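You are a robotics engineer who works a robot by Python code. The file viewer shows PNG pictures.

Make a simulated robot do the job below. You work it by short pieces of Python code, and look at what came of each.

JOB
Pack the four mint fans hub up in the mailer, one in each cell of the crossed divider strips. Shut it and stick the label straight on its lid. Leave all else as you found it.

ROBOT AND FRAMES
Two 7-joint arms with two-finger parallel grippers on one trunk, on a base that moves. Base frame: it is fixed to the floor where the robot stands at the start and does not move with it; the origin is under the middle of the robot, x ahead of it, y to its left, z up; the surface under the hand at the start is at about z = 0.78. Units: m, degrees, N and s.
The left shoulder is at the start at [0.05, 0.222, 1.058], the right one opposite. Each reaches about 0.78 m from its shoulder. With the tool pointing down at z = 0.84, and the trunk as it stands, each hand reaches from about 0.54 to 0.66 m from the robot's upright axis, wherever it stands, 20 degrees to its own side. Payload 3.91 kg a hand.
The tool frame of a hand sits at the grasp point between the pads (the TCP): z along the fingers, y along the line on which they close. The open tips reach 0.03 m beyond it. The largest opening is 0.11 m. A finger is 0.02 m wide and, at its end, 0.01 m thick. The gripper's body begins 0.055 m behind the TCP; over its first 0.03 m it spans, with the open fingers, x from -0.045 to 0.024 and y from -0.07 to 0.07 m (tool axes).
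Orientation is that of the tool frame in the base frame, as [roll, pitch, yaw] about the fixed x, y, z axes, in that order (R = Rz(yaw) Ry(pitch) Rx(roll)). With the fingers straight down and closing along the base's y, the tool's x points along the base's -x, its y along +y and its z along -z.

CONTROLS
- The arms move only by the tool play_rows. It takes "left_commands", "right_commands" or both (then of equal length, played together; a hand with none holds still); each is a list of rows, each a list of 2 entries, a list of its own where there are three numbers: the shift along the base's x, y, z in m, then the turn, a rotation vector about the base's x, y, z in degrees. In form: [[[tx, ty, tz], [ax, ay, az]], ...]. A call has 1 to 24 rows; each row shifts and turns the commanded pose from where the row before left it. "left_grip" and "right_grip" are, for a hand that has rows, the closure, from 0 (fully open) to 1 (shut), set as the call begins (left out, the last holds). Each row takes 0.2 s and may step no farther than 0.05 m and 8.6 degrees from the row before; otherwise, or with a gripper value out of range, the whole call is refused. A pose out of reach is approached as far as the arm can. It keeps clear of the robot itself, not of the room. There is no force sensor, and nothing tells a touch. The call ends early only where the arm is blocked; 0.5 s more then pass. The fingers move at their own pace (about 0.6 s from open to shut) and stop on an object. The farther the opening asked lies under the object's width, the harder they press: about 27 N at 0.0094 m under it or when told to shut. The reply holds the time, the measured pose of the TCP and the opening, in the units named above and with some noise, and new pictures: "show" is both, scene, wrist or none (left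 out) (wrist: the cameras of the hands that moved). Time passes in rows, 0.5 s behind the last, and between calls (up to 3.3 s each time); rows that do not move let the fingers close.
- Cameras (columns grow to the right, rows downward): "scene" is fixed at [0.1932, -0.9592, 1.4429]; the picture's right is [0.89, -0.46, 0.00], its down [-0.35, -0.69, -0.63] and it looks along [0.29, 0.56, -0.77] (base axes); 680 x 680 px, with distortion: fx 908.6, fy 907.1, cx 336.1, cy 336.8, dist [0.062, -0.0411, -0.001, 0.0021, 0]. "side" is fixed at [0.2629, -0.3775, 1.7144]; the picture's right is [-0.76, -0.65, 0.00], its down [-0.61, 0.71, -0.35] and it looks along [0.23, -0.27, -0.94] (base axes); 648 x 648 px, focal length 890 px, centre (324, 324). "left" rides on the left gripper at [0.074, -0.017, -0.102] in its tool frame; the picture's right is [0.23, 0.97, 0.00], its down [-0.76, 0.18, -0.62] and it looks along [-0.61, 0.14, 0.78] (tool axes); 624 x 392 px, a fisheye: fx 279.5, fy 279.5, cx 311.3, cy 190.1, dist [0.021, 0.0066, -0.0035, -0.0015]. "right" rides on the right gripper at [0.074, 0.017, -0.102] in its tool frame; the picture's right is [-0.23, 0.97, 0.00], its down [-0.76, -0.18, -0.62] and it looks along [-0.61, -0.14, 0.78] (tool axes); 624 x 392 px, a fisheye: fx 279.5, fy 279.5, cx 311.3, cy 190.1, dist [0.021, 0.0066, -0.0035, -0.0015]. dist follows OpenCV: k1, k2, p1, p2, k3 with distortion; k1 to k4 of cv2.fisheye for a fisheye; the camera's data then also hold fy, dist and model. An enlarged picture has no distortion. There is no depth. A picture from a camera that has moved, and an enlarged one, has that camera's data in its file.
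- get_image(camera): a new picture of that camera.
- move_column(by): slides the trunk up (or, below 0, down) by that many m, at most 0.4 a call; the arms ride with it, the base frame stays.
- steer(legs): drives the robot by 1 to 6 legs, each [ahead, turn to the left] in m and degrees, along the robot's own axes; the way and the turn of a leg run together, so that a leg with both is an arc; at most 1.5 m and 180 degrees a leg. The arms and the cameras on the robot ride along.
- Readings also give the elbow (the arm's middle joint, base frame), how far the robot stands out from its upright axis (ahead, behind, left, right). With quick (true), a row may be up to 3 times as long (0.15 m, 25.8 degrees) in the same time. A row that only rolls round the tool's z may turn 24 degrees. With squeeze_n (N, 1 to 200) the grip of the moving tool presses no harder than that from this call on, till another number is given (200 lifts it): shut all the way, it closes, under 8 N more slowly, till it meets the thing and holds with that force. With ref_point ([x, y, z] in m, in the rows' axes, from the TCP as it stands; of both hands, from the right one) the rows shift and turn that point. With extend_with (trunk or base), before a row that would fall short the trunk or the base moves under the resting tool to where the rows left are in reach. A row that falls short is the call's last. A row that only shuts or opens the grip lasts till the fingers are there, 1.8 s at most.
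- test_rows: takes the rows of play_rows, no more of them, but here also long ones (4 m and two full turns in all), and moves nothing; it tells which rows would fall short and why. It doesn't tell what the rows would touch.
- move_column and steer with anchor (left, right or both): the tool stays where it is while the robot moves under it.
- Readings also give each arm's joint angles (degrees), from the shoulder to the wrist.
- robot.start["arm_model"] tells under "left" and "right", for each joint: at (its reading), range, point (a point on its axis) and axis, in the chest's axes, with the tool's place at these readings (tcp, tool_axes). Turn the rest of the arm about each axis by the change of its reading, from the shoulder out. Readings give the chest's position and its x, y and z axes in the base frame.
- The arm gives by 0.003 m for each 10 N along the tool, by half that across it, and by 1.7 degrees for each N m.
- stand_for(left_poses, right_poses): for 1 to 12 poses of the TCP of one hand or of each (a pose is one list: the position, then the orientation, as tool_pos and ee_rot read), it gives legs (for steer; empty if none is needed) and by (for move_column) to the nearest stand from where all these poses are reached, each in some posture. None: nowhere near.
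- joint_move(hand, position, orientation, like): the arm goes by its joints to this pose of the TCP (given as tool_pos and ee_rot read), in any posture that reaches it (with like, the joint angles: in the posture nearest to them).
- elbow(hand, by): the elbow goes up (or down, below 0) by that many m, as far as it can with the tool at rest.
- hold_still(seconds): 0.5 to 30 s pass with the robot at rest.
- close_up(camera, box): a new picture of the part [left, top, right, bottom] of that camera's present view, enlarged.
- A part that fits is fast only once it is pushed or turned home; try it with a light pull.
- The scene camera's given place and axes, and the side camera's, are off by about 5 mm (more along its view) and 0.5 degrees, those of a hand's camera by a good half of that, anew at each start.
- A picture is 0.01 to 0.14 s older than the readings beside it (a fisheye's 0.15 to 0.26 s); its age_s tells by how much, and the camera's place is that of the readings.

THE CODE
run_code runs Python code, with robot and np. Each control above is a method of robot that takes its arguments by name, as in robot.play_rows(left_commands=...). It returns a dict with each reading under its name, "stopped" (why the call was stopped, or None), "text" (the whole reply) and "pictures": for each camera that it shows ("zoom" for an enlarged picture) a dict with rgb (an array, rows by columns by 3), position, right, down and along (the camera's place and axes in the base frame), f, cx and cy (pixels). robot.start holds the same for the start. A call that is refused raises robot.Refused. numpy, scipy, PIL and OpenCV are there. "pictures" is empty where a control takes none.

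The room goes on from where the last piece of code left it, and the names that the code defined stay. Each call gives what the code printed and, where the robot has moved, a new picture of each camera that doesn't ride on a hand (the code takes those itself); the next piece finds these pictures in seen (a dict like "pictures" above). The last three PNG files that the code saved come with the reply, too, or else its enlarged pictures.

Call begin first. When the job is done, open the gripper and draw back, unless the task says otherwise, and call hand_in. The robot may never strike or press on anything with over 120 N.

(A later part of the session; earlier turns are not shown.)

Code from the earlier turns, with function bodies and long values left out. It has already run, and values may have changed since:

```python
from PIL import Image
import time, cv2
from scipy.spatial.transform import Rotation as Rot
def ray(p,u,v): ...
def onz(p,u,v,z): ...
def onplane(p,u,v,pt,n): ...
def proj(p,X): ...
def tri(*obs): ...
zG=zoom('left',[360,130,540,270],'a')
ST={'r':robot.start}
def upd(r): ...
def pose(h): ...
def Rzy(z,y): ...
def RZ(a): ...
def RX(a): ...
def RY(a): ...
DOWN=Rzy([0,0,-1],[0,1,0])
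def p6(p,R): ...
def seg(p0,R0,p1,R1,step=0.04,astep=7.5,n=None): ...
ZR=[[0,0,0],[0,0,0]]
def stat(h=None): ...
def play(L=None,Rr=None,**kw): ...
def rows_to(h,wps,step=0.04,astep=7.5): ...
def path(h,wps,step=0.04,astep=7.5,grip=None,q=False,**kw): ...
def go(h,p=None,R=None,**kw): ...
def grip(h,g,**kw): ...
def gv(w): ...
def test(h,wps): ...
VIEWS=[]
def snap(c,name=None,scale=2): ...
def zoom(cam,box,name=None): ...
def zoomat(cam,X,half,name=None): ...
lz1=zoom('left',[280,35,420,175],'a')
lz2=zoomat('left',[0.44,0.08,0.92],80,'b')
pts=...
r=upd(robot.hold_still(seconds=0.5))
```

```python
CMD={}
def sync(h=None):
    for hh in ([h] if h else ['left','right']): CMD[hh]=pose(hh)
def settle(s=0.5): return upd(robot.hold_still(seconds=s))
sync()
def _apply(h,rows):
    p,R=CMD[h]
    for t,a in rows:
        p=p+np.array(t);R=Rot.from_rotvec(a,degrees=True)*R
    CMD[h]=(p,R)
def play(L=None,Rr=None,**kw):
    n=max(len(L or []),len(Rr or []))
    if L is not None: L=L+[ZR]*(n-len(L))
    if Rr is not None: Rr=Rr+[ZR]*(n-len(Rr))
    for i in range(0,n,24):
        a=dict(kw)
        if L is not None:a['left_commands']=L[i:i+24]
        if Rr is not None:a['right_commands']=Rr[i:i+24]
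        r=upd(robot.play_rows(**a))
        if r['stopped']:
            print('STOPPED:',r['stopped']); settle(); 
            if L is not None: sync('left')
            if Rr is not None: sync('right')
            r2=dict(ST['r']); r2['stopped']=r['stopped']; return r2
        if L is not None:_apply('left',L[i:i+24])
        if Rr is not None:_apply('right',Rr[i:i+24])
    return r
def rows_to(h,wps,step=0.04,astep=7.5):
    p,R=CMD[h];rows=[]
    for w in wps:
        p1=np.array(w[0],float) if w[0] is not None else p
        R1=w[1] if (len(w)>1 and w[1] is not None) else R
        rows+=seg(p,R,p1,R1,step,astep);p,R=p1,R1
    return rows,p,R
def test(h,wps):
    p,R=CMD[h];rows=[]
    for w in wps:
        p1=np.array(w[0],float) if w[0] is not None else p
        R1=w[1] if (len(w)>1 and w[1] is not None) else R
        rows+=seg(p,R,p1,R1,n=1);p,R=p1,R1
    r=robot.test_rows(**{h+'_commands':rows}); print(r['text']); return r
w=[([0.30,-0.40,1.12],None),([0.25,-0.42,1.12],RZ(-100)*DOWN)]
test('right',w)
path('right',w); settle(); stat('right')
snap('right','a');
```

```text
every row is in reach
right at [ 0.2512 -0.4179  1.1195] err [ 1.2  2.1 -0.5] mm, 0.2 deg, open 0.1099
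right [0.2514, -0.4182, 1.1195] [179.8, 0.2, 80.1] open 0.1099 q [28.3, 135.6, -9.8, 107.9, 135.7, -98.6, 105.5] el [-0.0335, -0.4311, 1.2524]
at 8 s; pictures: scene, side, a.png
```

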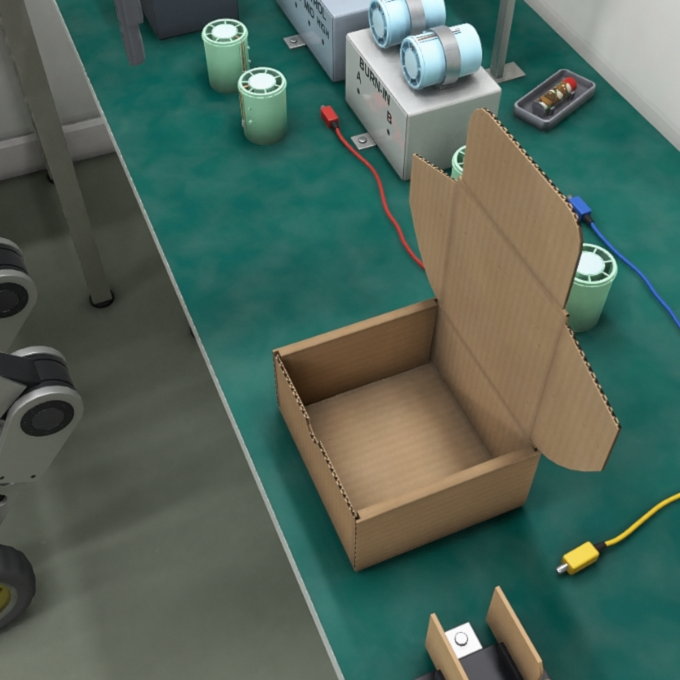

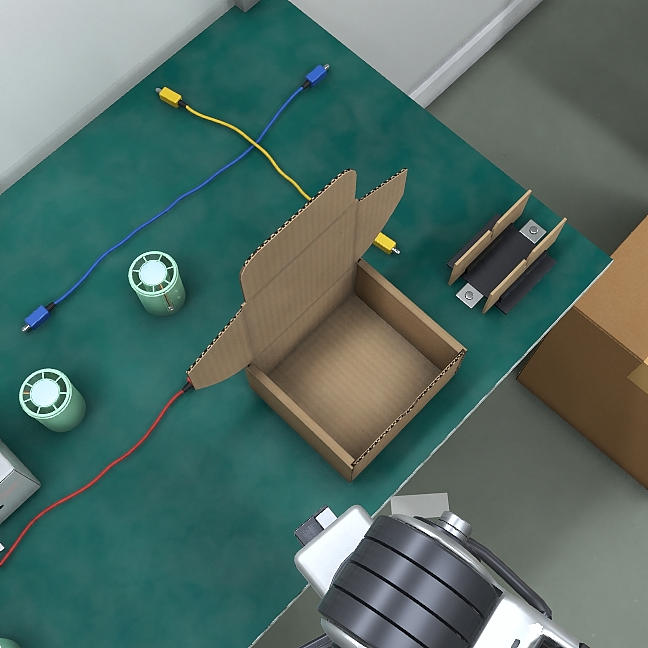

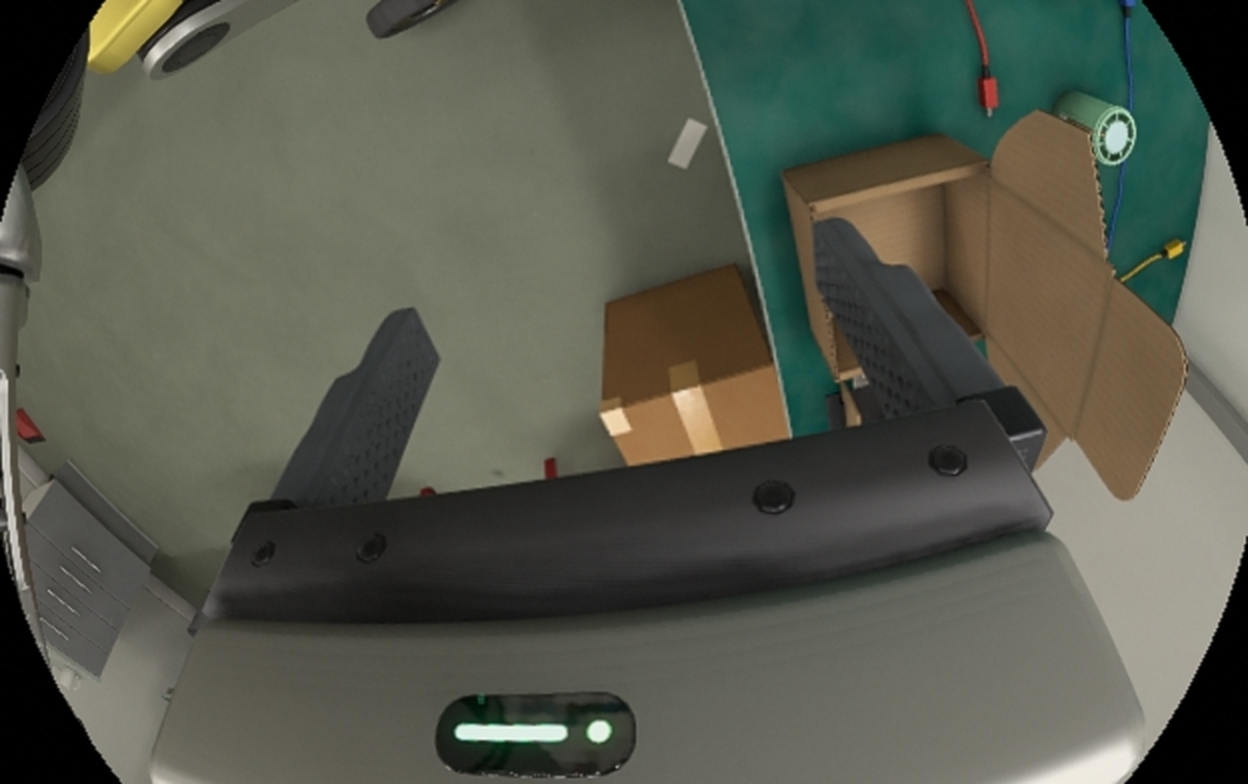

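```python
wl=[([0.33,0.16,1.13],None)]; wr=[([0.33,-0.25,1.13],DOWN)]
test('left',wl);test('right',wr)
path('left',wl);path('right',wr);settle();print(ST['r']['text'])
```

```text
every row is in reach
every row is in reach
left at [0.3306 0.1576 1.1256] err [ 0.6 -2.4 -4.4] mm, 0.0 deg, open 0.1099
right at [ 0.3304 -0.2492  1.1308] err [0.4 0.8 0.8] mm, 0.2 deg, open 0.1099
time: 12.6
left_tool_pos: [0.3308, 0.1573, 1.1256]
left_ee_rot: [180.0, 0.1, -180.0]
left_opening: 0.1099
left_joint angles: [131.3, 42.0, -88.5, 105.6, 128.9, -108.1, 70.6]
left_elbow: [0.2261, 0.406, 1.2144]
right_tool_pos: [0.3303, -0.2496, 1.1308]
right_ee_rot: [-179.9, 0.1, 179.8]
right_opening: 0.1099
right_joint angles: [-9.9, 135.5, 40.2, 106.0, 140.0, -96.3, 39.9]
right_elbow: [0.103, -0.4241, 1.2729]
trunk travel left (down, up): [-0.3, 0.182]
robot x, y, heading: [-0.0036, 0.0026, 0.1]
stands out: [0.378, 0.293, 0.466, 0.496]
chest position: [-0.0005, -0.0006, 1.0585]
chest axes: [[1.0, 0.0, 0.0], [0.0, 1.0, 0.0], [0.0, 0.0, 1.0]]
at 13 s; pictures: scene, side
```

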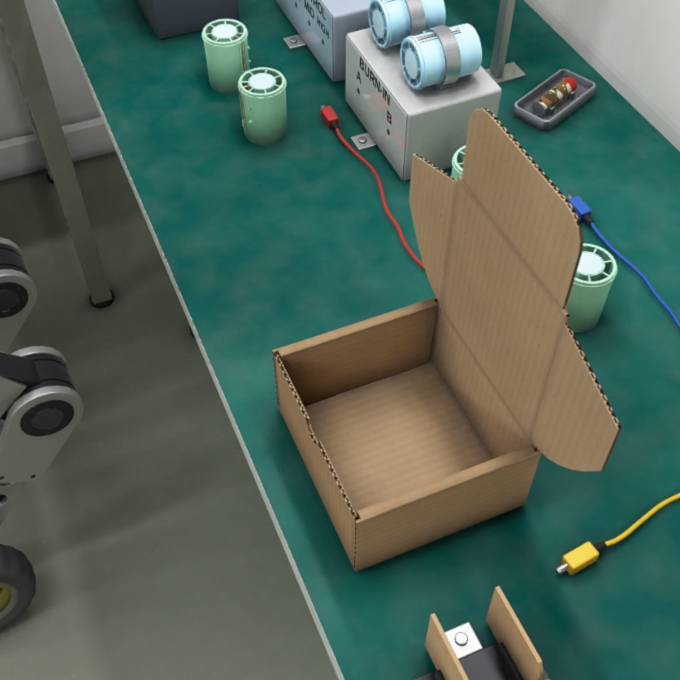

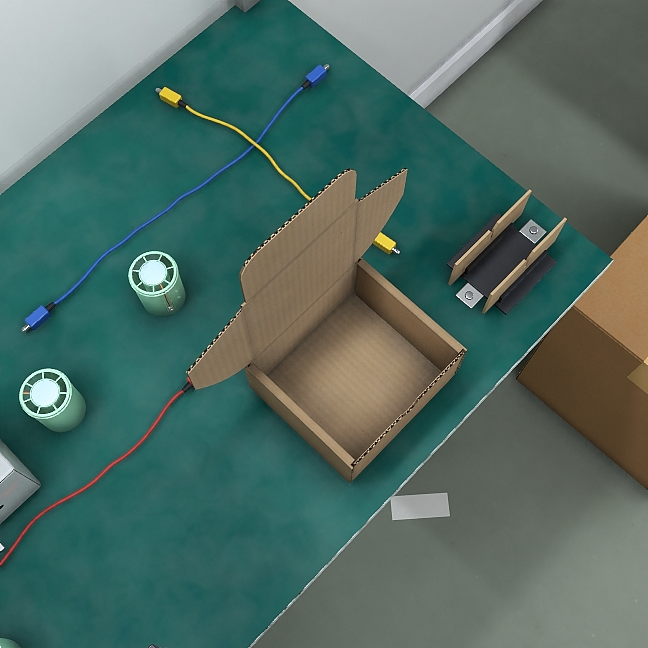

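```python
r=upd(robot.steer(legs=[[-0.15,0],[0,-90],[0.60,0]])); print(r['text'])
```

```text
time: 21.0
left_tool_pos: [-0.0066, -0.9405, 1.1259]
left_ee_rot: [-179.9, -0.1, 89.3]
left_opening: 0.1099
left_joint angles: [131.3, 42.0, -88.4, 105.7, 128.9, -108.2, 70.6]
left_elbow: [0.2415, -0.8371, 1.2112]
right_tool_pos: [-0.4145, -0.9343, 1.132]
right_ee_rot: [179.9, -0.3, 89.1]
right_opening: 0.1099
right_joint angles: [-9.9, 135.4, 40.2, 105.8, 140.2, -96.5, 39.8]
right_elbow: [-0.5858, -0.7074, 1.2764]
trunk travel left (down, up): [-0.301, 0.182]
robot x, y, heading: [-0.1602, -0.6062, -90.8]
stands out: [0.378, 0.293, 0.466, 0.497]
chest position: [-0.1595, -0.6074, 1.0592]
chest axes: [[-0.0128, -0.9999, 0.0002], [0.9999, -0.0128, 0.0002], [-0.0002, 0.0002, 1.0]]
at 21 s; pictures: scene, side
```

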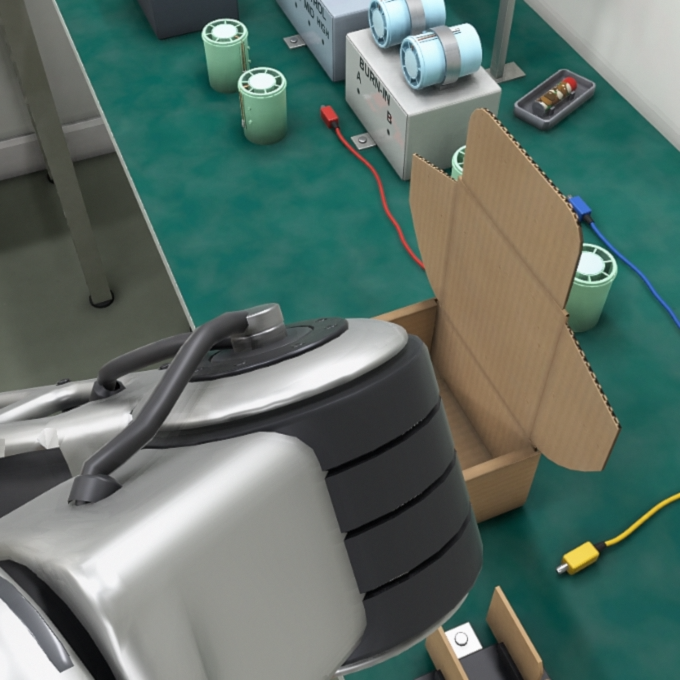

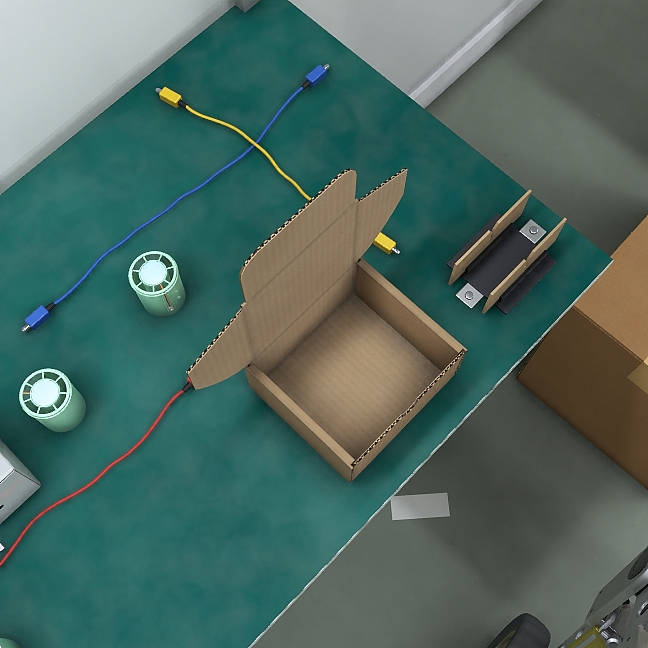

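```python
r=upd(robot.steer(legs=[[0,86.6],[0.13,0]])); settle(); sync(); print(ST['r']['text'])
```

```text
time: 26.8
left_tool_pos: [0.3054, -0.4769, 1.1263]
left_ee_rot: [-179.9, 0.0, 176.8]
left_opening: 0.1099
left_joint angles: [131.3, 42.0, -88.4, 105.6, 128.9, -108.2, 70.6]
left_elbow: [0.2167, -0.2231, 1.2134]
right_tool_pos: [0.2818, -0.8832, 1.132]
right_ee_rot: [179.9, -0.1, 176.6]
right_opening: 0.1099
right_joint angles: [-9.9, 135.4, 40.2, 105.8, 140.2, -96.5, 39.8]
right_elbow: [0.048, -1.0428, 1.2755]
trunk travel left (down, up): [-0.301, 0.182]
robot x, y, heading: [-0.0311, -0.6152, -3.4]
stands out: [0.378, 0.293, 0.466, 0.497]
chest position: [-0.0344, -0.6145, 1.0584]
chest axes: [[0.9985, -0.0555, 0.0], [0.0555, 0.9985, 0.0], [0.0, 0.0, 1.0]]
at 27 s; pictures: scene, side
```

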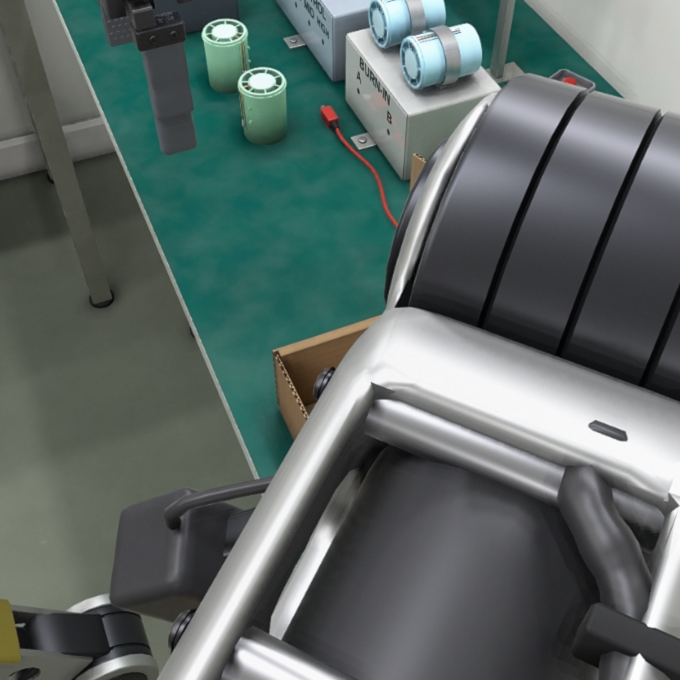

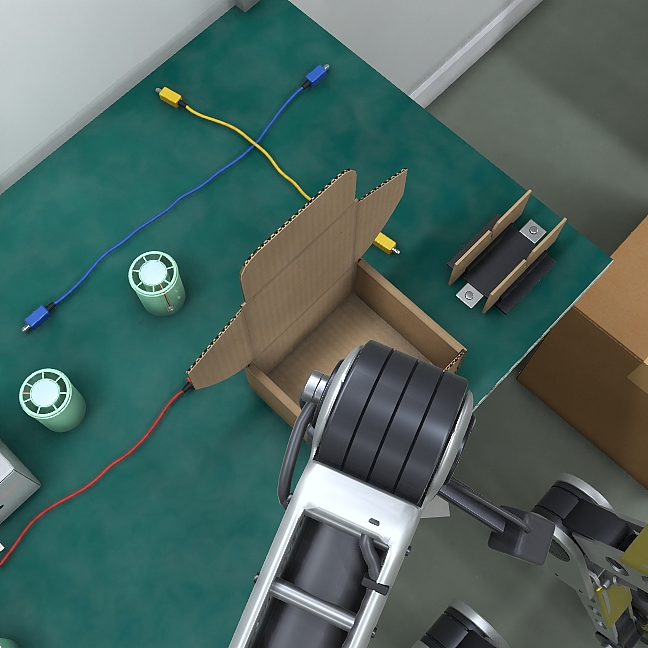

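```python
def fine(h,p=None,R=None,tol=0.0005,it=3):
    """closed loop: make measured pose equal the target"""
    if p is None: p=CMD[h][0]
    if R is None: R=CMD[h][1]
    p=np.array(p,float)
    for i in range(it):
        settle(); pm,Rm=pose(h); e=p-pm; er=(R*Rm.inv()).as_rotvec(degrees=True)
        if np.linalg.norm(e)<tol and np.linalg.norm(er)<0.3: break
        if np.linalg.norm(e)>0.02 or np.linalg.norm(er)>5: print('fine: big error',e,er); break
        row=[[e.tolist(),er.tolist()]]
        play(row if h=='left' else None,row if h=='right' else None)
    else: settle()
    CMD[h]=(p,R)
    return p-pose(h)[0]
def look(h,p,R,X,half,name,via=[]):
    path(h,via+[(p,R)],q=True); settle(1.0)
    return zoomat(h,X,half,name)
RK=[0.385,-0.84,0.81]
rv1=look('right',[0.33,-0.85,0.96],RZ(-4)*DOWN,RK,95,'a')
rv2=look('right',[0.36,-0.81,0.95],RZ(-70)*DOWN,RK,95,'b')
rv3=look('right',[0.36,-0.885,0.95],RZ(55)*DOWN,RK,95,'c')
stat('right')
```

```text
right at [ 0.3278 -0.847   0.9606] err [-2.2  3.   0.6] mm, 0.3 deg, open 0.1099
right [0.3601, -0.8855, 0.9495] [-179.9, 0.1, -124.9] open 0.1099 q [-48.9, 127.4, 54.3, 110.3, 111.9, -81.2, -9.9] el [0.1453, -1.0756, 1.1778]
at 37 s; pictures: scene, side, a.png, b.png, c.png
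```

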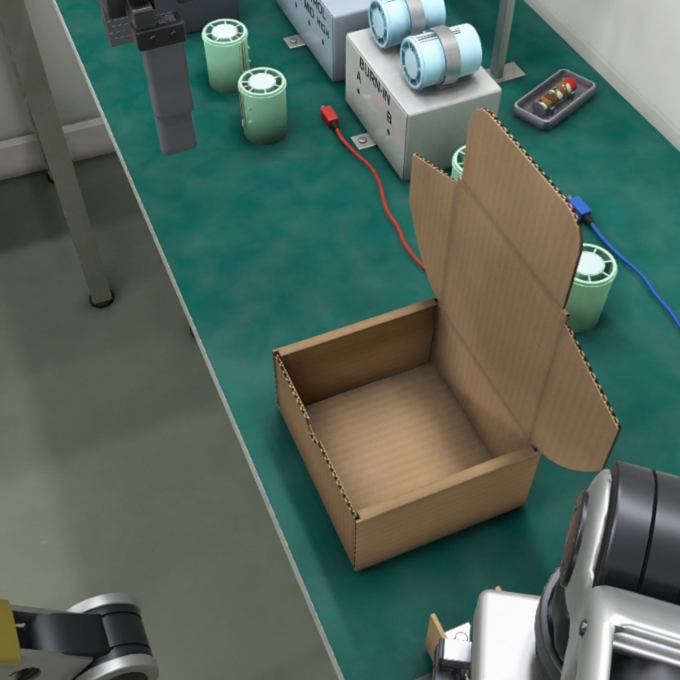

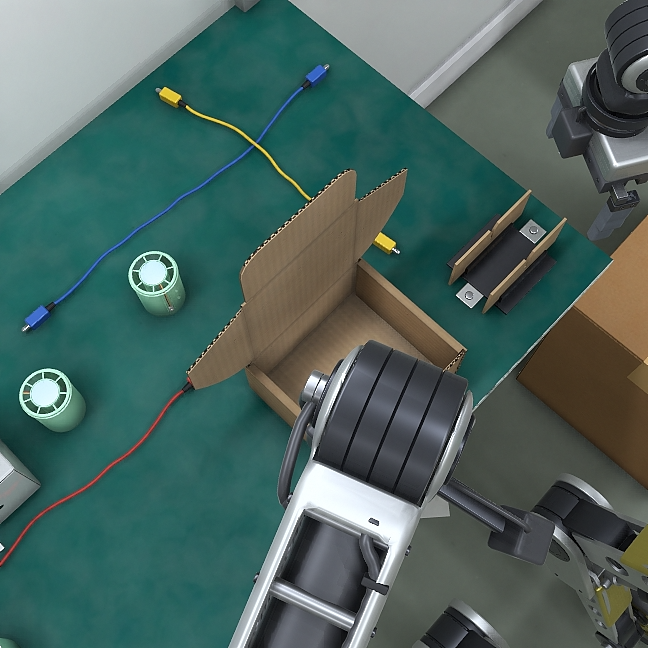

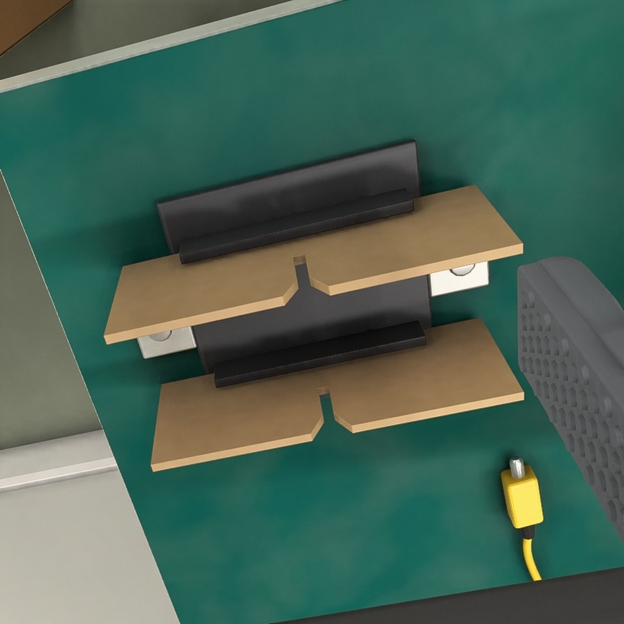

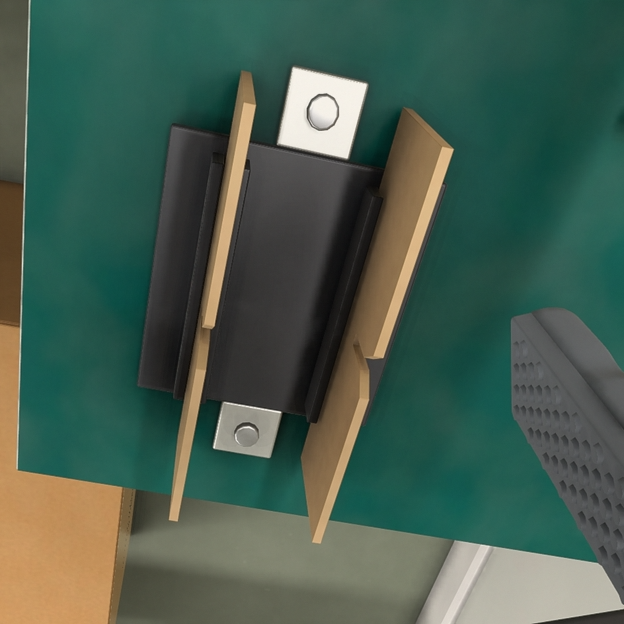

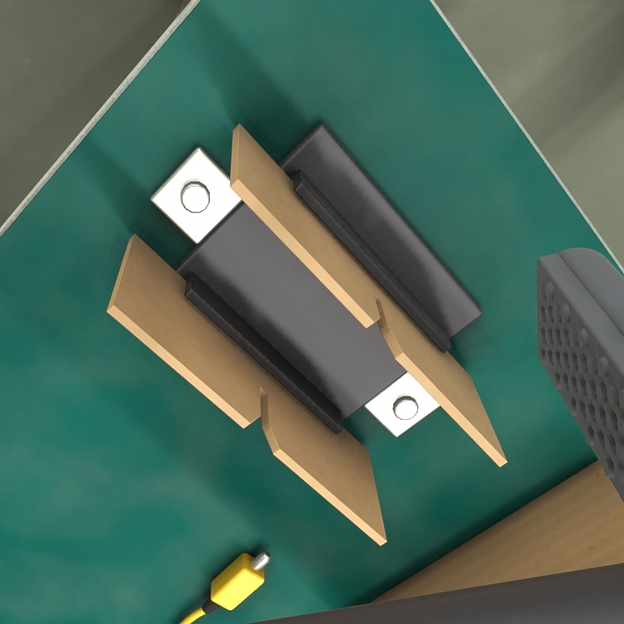

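```python
go('left',[0.33,-0.30,1.03],RZ(-4)*DOWN)
BX=[0.425,-0.613,0.84]
rv4=look('right',[0.36,-0.72,1.0],RZ(65)*DOWN,BX,135,'a')
rv5=look('right',[0.35,-0.64,1.0],RZ(-4)*DOWN,BX,135,'b')
rv6=look('right',[0.37,-0.60,1.02],RZ(-70)*DOWN,BX,135,'c')
stat('right')
```

```text
left at [ 0.3282 -0.2992  1.0271] err [-1.8  0.8 -2.9] mm, 0.3 deg, open 0.1099
right at [ 0.36   -0.7404  0.9916] err [  0.  -20.4  -8.4] mm, 1.5 deg, open 0.1099
right at [ 0.3587 -0.7395  0.9927] err [  8.7 -99.5  -7.3] mm, 64.1 deg, open 0.1099
right at [ 0.3591 -0.7385  0.9925] err [ -10.9 -138.5  -27.5] mm, 126.6 deg, open 0.1099
right [0.3591, -0.7386, 0.9925] [179.7, 0.5, -123.4] open 0.1099 q [-66.7, 146.7, 85.4, 105.0, 111.1, -92.5, 11.6] el [0.2366, -0.9983, 1.1617]
at 45 s; pictures: scene, side, a.png, b.png, c.png
```

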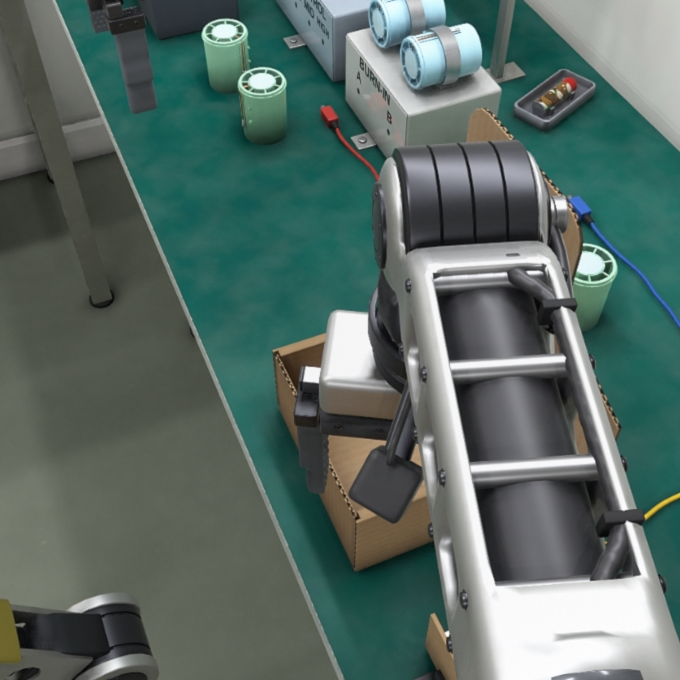

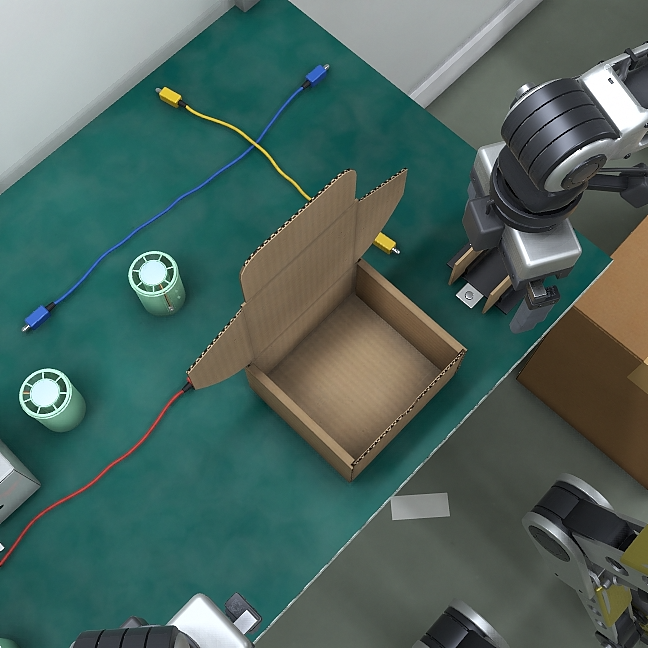

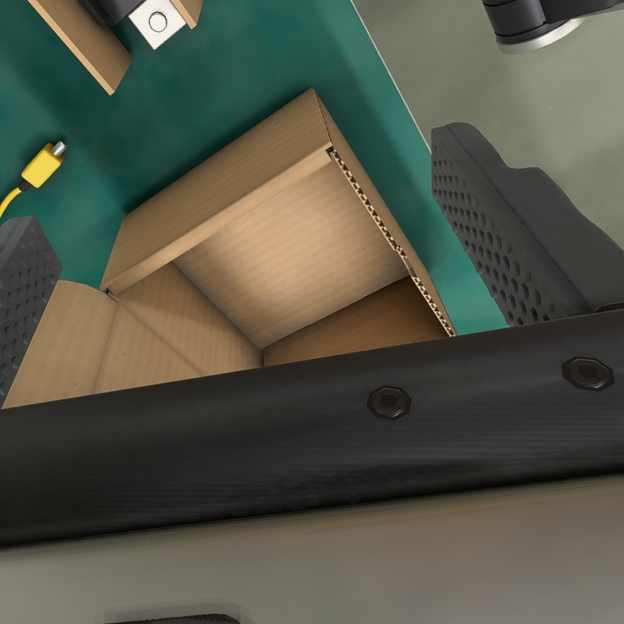

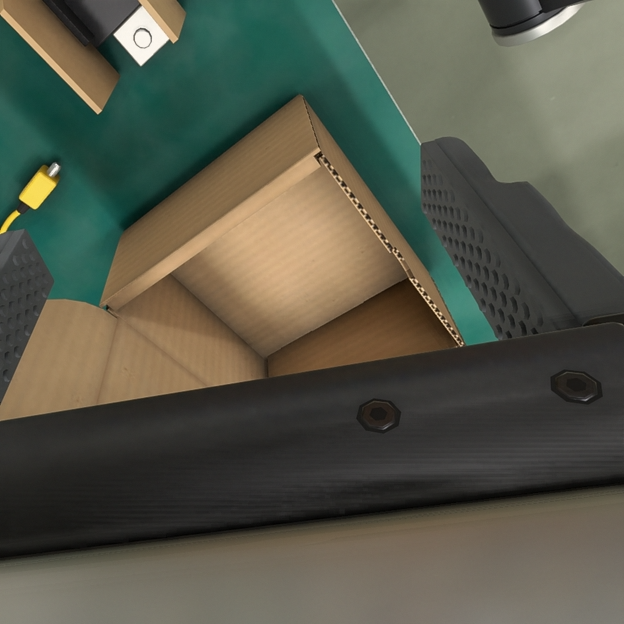

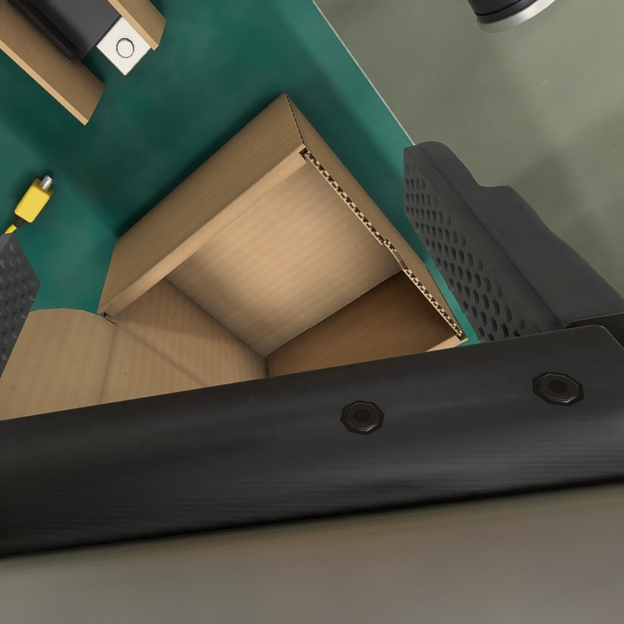

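```python
from scipy.optimize import least_squares
AM=robot.start['arm_model']
def chest():
    r=ST['r']; A=np.array(r['chest axes'],float)
    return np.array(r['chest position'],float),A
def fk_c(h,q,full=False):
    m=AM[h];R=np.eye(3);t=np.zeros(3);pts=[]
    for i in range(7):
        P=np.array(m['point'][i]);a=np.array(m['axis'][i]);a=a/np.linalg.norm(a)
        pts.append(R@P+t)
        Ri=Rot.from_rotvec(a*np.radians(q[i]-m['at'][i])).as_matrix()
        t=R@(P-Ri@P)+t;R=R@Ri
    p=R@np.array(m['tcp'])+t; Rt=R@np.array(m['tool_axes']).T
    return (p,Rt,np.array(pts)) if full else (p,Rt)
def chestT(dz=0,base=None):
    c,A=chest()
    yaw=np.degrees(np.arctan2(A[1,0],A[0,0]))
    if base is not None: c=np.array([base[0],base[1],c[2]]);yaw=base[2]
    return c+[0,0,dz],RZ(yaw).as_matrix()
def fk(h,q,dz=0,base=None):
    c,A=chestT(dz,base);p,R,pts=fk_c(h,q,True)
    return A@p+c,Rot.from_matrix(A@R),pts@A.T+c
for h in['left','right']:
    p,R,pts=fk(h,ST['r'][h+'_joint angles']);print(p-pose(h)[0],np.degrees((R*pose(h)[1].inv()).magnitude()),pts[3],ST['r'][h+'_elbow'])
def iks(h,p,R,dz=0,base=None,n=25,q0=None,seed=0):
    c,A=chestT(dz,base);pc=A.T@(np.array(p)-c);Rc=A.T@R.as_matrix()
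    rg=np.array(AM[h]['range']);mid=rg.mean(1);hw=(rg[:,1]-rg[:,0])/2
    def f(q,w):
        pp,RR=fk_c(h,q)
        return np.r_[(pp-pc)*1000,Rot.from_matrix(RR@Rc.T).as_rotvec(degrees=True)*3,w*((q-mid)/hw)**3]
    rs=np.random.RandomState(seed);out=[]
    starts=[np.clip(q0,rg[:,0]+.5,rg[:,1]-.5)] if q0 is not None else [mid+hw*rs.uniform(-.8,.8,7) for _ in range(n)]
    for s in starts:
        r=least_squares(f,s,bounds=(rg[:,0],rg[:,1]),args=(2.0,),max_nfev=60)
        e=np.linalg.norm(f(r.x,0))
        if e<1.5 and not any(np.abs(r.x-o[1]).max()<15 for o in out):
            out.append((np.min(hw-np.abs(r.x-mid)),r.x))
    out.sort(key=lambda o:-o[0]); return out
def showik(h,p,R,dz=0,base=None,n=12):
    o=iks(h,p,R,dz,base,n)
    if not o: print('  none')
    for m,q in o[:4]: print('  margin %.0f'%m,np.round(q),'elbow',np.round(fk(h,q,dz,base)[2][3],2))
t0=time.time()
for dz in [0,0.15]:
    print('dz',dz)
    print('rack');showik('right',[0.36,-0.84,0.83],RZ(86)*DOWN,dz)
    print('box');showik('right',[0.425,-0.61,0.85],RZ(-4)*DOWN,dz)
print(time.time()-t0)
print(robot.test_rows(right_commands=[[[0,0.1,0],[0,0,0]]])['text'])
```

```text
[-0.0373  0.0387 -0.    ] 6.5152171439934445 [ 0.0755 -0.105   1.1106] [0.1327, -0.1201, 1.1084]
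[0.0106 0.0454 0.001 ] 6.45187893724927 [ 0.2758 -0.9671  1.1613] [0.2366, -0.9983, 1.1617]
dz 0
rack
  margin 25 [ 86.  62. -93. 119.  85. -85. -26.] elbow [ 0.2  -1.08  1.05]
  margin 18 [ 86.  62. -94. 119. -95.  85. 154.] elbow [ 0.2  -1.08  1.05]
box
  margin 35 [  96.   15. -102.   86.  -84.   80. -103.] elbow [ 0.32 -0.88  1.09]
  margin 32 [ 93.  16. -98.  86.  94. -83.  77.] elbow [ 0.32 -0.88  1.07]
  margin 27 [ 109.   10. -120.   86.  112.  -67.   73.] elbow [ 0.31 -0.85  1.15]
dz 0.15
rack
  margin 37 [ 55.  56. -83. 107.  64. -74. -29.] elbow [ 0.19 -1.06  1.11]
  margin 33 [ 42.  54. -66. 107.  59. -82. -33.] elbow [ 0.17 -1.05  1.07]
  margin 24 [  47.   55.  -74.  107. -119.   79.  148.] elbow [ 0.18 -1.06  1.09]
  margin 23 [ 26.  47. -45. 107.  51. -92. -40.] elbow [ 0.15 -1.03  1.02]
box
  margin 35 [  74.   12. -101.   76. -102.   73. -106.] elbow [ 0.31 -0.86  1.13]
  margin 28 [ 60.  12. -79.  76.  60. -87.  69.] elbow [ 0.29 -0.86  1.06]
  margin 17 [ 47.   7. -58.  76.  42. -98.  60.] elbow [ 0.25 -0.84  1.01]
  margin 0 [  26.  -23.  -11.   76.  164.  107. -157.] elbow [ 0.16 -0.71  0.97]
8.57810926437378
right hand would fall short: row 1 (row 1: joint 1, 2 at its end (1 is at the shoulder); short by 0.1 m and 0.0 degrees; another posture of the arm reaches the last pose; with extend_with the robot looks for a place from which the rows are in reach)
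at 45 s; pictures: scene, side
```

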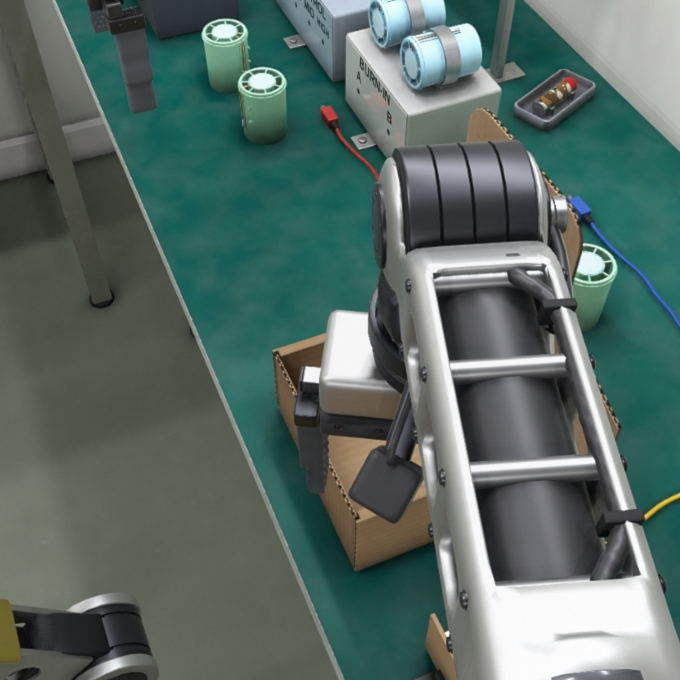

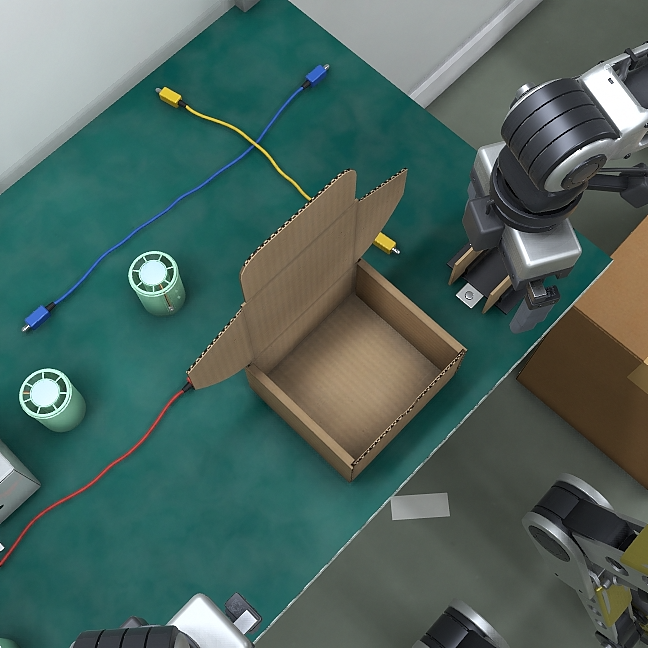

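```python
def chestT(dz=0,base=None):
    c,A=chest()
    yaw=np.degrees(np.arctan2(A[0,1],A[0,0]))
    if base is not None: c=np.array([base[0],base[1],c[2]]);yaw=base[2]
    return c+[0,0,dz],RZ(yaw).as_matrix()
for h in['left','right']:
    p,R,pts=fk(h,ST['r'][h+'_joint angles']);print(p-pose(h)[0],np.degrees((R*pose(h)[1].inv()).magnitude()),pts[3],ST['r'][h+'_elbow'])
sync()
r=upd(robot.play_rows(right_commands=[[[-0.01,-0.03,0],[0,0,0]]]*2)); print(r['text']); print(r.keys())
settle();sync()
```

```text
[-0.      0.0005 -0.    ] 0.18834218569956562 [ 0.1313 -0.1202  1.1106] [0.1327, -0.1201, 1.1084]
[-0.0006  0.0012  0.001 ] 0.10014564273989707 [ 0.2348 -0.9992  1.1613] [0.2366, -0.9983, 1.1617]
time: 45.5
left_tool_pos: [0.3289, -0.2993, 1.0291]
left_ee_rot: [179.9, -0.2, 176.2]
left_opening: 0.1099
left_joint angles: [120.8, 74.1, -92.7, 113.8, 109.4, -111.2, 42.5]
left_elbow: [0.1327, -0.1201, 1.1084]
right_tool_pos: [0.3379, -0.7995, 0.9925]
right_ee_rot: [179.7, 0.6, -123.3]
right_opening: 0.1099
right_joint angles: [-56.2, 135.2, 73.8, 112.6, 115.1, -88.2, 4.3]
right_elbow: [0.183, -1.0464, 1.1804]
right joints allow a turn about the tool's z of: [180.0, -180.0]
trunk travel left (down, up): [-0.301, 0.182]
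robot x, y, heading: [-0.0316, -0.6192, -3.0]
stands out: [0.448, 0.293, 0.566, 0.483]
chest position: [-0.0333, -0.6147, 1.0598]
chest axes: [[0.9985, -0.0554, -0.0001], [0.0554, 0.9985, -0.0001], [0.0001, 0.0001, 1.0]]
dict_keys(['stopped', 'text', 'time', 'left_tool_pos', 'left_ee_rot', 'left_opening', 'left_joint angles', 'left_elbow', 'right_tool_pos', 'right_ee_rot', 'right_opening', 'right_joint angles', 'right_elbow', "right joints allow a turn about the tool's z of", 'trunk travel left (down, up)', 'robot x, y, heading', 'stands out', 'chest position', 'chest axes', 'pictures'])
at 46 s; pictures: scene, side
```

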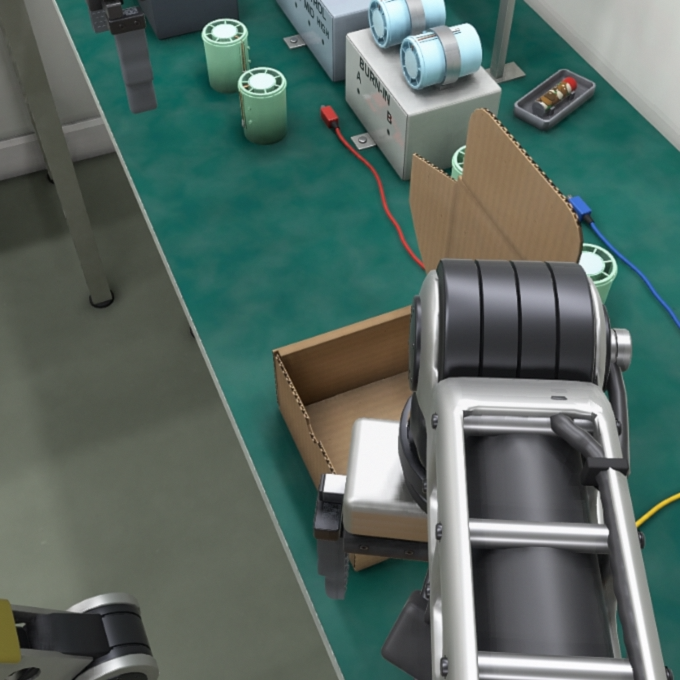

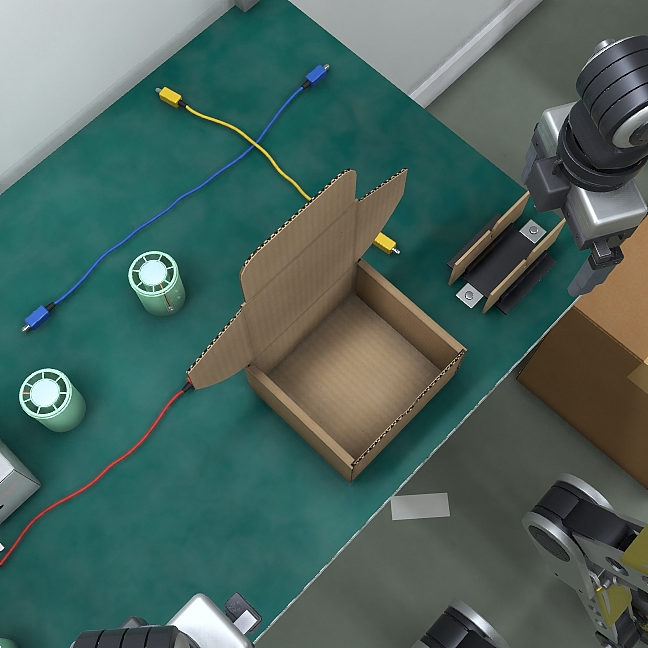

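```python
def play(L=None,Rr=None,**kw):
    n=max(len(L or []),len(Rr or []))
    if L is not None: L=L+[ZR]*(n-len(L))
    if Rr is not None: Rr=Rr+[ZR]*(n-len(Rr))
    for i in range(0,n,24):
        a=dict(kw)
        if L is not None:a['left_commands']=L[i:i+24]
        if Rr is not None:a['right_commands']=Rr[i:i+24]
        r=upd(robot.play_rows(**a))
        extra=[l for l in r['text'].split('\n') if l.split(':')[0] not in KNOWN and 'allow a turn' not in l]
        if extra: print('NOTE:',extra)
        if r['stopped'] or any('short' in l for l in extra):
            print('STOPPED:',r['stopped']); settle()
            if L is not None: sync('left')
            if Rr is not None: sync('right')
            stat()
            raise RuntimeError('rows stopped or fell short')
        if L is not None:_apply('left',L[i:i+24])
        if Rr is not None:_apply('right',Rr[i:i+24])
    return r
KNOWN=set(robot.start.keys())
def preview(h,q1,n=8):
    q0=np.array(ST['r'][h+'_joint angles'])
    for s in np.linspace(0,1,n+1):
        p,R,pts=fk(h,q0+(np.array(q1)-q0)*s);print(np.round(p,2),'z-axis',np.round(R.apply([0,0,1]),2),'el',np.round(pts[3],2),'wr',np.round(pts[5],2))
go('right',[0.28,-0.93,0.99],RZ(20)*DOWN)
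r=upd(robot.move_column(by=0.13,anchor='both'));settle();sync();print(r['stopped']);stat()
o=iks('right',*pose('right'),q0=np.array([60,70,-80,115,60,-80,0.]))
print(o); preview('right',o[0][1])
```

```text
right at [ 0.2807 -0.9248  0.9888] err [ 0.7  5.2 -1.2] mm, 0.5 deg, open 0.1099
None
left [0.329, -0.2994, 1.029] [179.8, -0.2, 176.2] open 0.1099 q [108.8, 80.1, -103.6, 122.4, 95.3, -92.8, 41.5] el [0.1122, -0.1073, 1.2046]
right [0.2803, -0.9247, 0.9889] [-179.6, 0.0, -160.1] open 0.1099 q [-56.1, 106.7, 51.0, 129.0, 93.0, -79.6, 29.1] el [0.0802, -1.1225, 1.2297]
[(np.float64(15.07701339409175), array([ 86.2286,  76.5097, -87.6081, 128.923 ,  88.1654, -89.7571,
        29.3187]))]
[ 0.28 -0.93  0.99] z-axis [ 0.   -0.01 -1.  ] el [ 0.08 -1.12  1.23] wr [ 0.28 -0.92  1.18]
[ 0.27 -0.96  1.  ] z-axis [ 0.01 -0.04 -1.  ] el [ 0.05 -1.13  1.24] wr [ 0.27 -0.95  1.19]
[ 0.26 -0.98  1.  ] z-axis [ 0.01 -0.04 -1.  ] el [ 0.02 -1.13  1.23] wr [ 0.26 -0.97  1.19]
[ 0.25 -0.99  0.99] z-axis [ 0.01 -0.01 -1.  ] el [ 0.01 -1.14  1.21] wr [ 0.25 -0.99  1.18]
[ 0.25 -0.98  0.99] z-axis [ 0.01  0.04 -1.  ] el [ 0.   -1.14  1.19] wr [ 0.25 -0.99  1.18]
[ 0.26 -0.97  0.98] z-axis [ 0.01  0.08 -1.  ] el [ 0.01 -1.14  1.18] wr [ 0.26 -0.98  1.17]
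[ 0.26 -0.95  0.98] z-axis [ 0.    0.09 -1.  ] el [ 0.03 -1.14  1.17] wr [ 0.26 -0.96  1.17]
[ 0.27 -0.93  0.98] z-axis [ 0.    0.06 -1.  ] el [ 0.05 -1.13  1.17] wr [ 0.27 -0.94  1.17]
[ 0.28 -0.92  0.99] z-axis [ 0.   -0.01 -1.  ] el [ 0.08 -1.13  1.18] wr [ 0.28 -0.92  1.18]
at 50 s; pictures: scene, side
```

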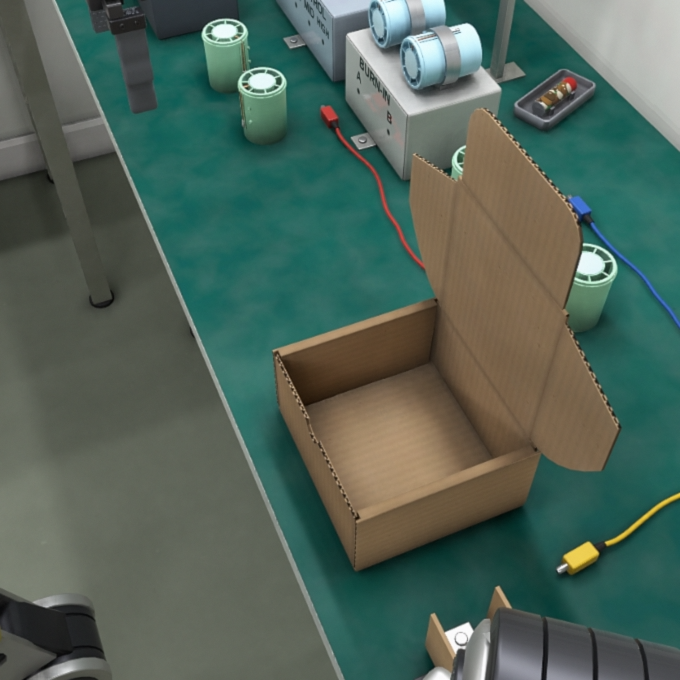

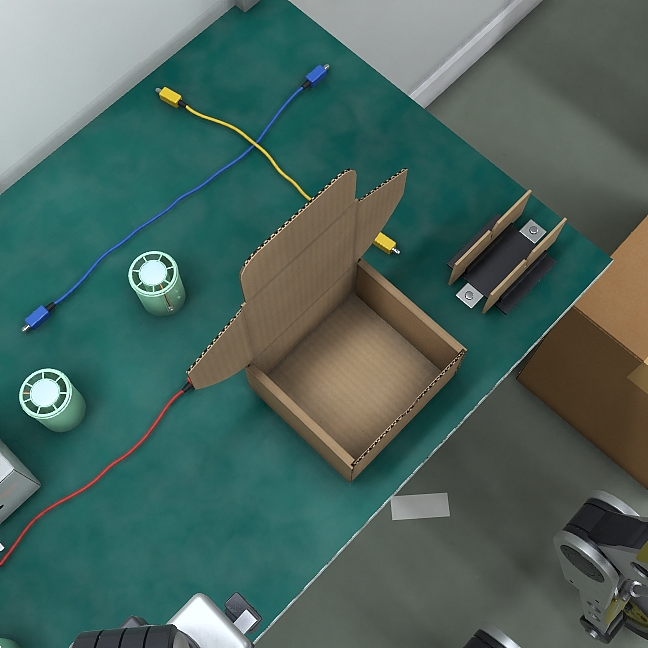

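```python
def jmove(h,p,R,like=None):
    a=dict(hand=h,position=[float(x) for x in p],orientation=[float(x) for x in R.as_euler('xyz',degrees=True)])
    if like is not None:a['like']=[float(x) for x in like]
    r=upd(robot.joint_move(**a)); 
    if r['stopped']: print('STOPPED',r['stopped'])
    settle(); sync(h); stat(h); return r
jmove('right',*pose('right'),like=o[0][1])
rv4=look('right',[0.38,-0.69,1.0],RZ(65)*DOWN,BX,135,'a')
rv5=look('right',[0.37,-0.64,1.0],RZ(-4)*DOWN,BX,135,'b')
rv6=look('right',[0.38,-0.59,1.02],RZ(-60)*DOWN,BX,135,'c')
stat('right')
```

```text
right [0.2823, -0.9257, 0.9892] [-179.7, -0.1, -160.2] open 0.1099 q [80.0, 76.2, -81.9, 128.6, 86.9, -90.4, 29.2] el [0.0772, -1.1274, 1.1797]
right at [ 0.3747 -0.69    1.0009] err [-5.3  0.   0.9] mm, 0.4 deg, open 0.1099
right [0.3788, -0.5899, 1.0193] [-179.9, 0.0, 120.3] open 0.1099 q [86.1, 5.3, -82.1, 87.2, 85.8, -97.5, 137.9] el [0.3027, -0.8656, 1.1766]
at 66 s; pictures: scene, side, a.png, b.png, c.png
```

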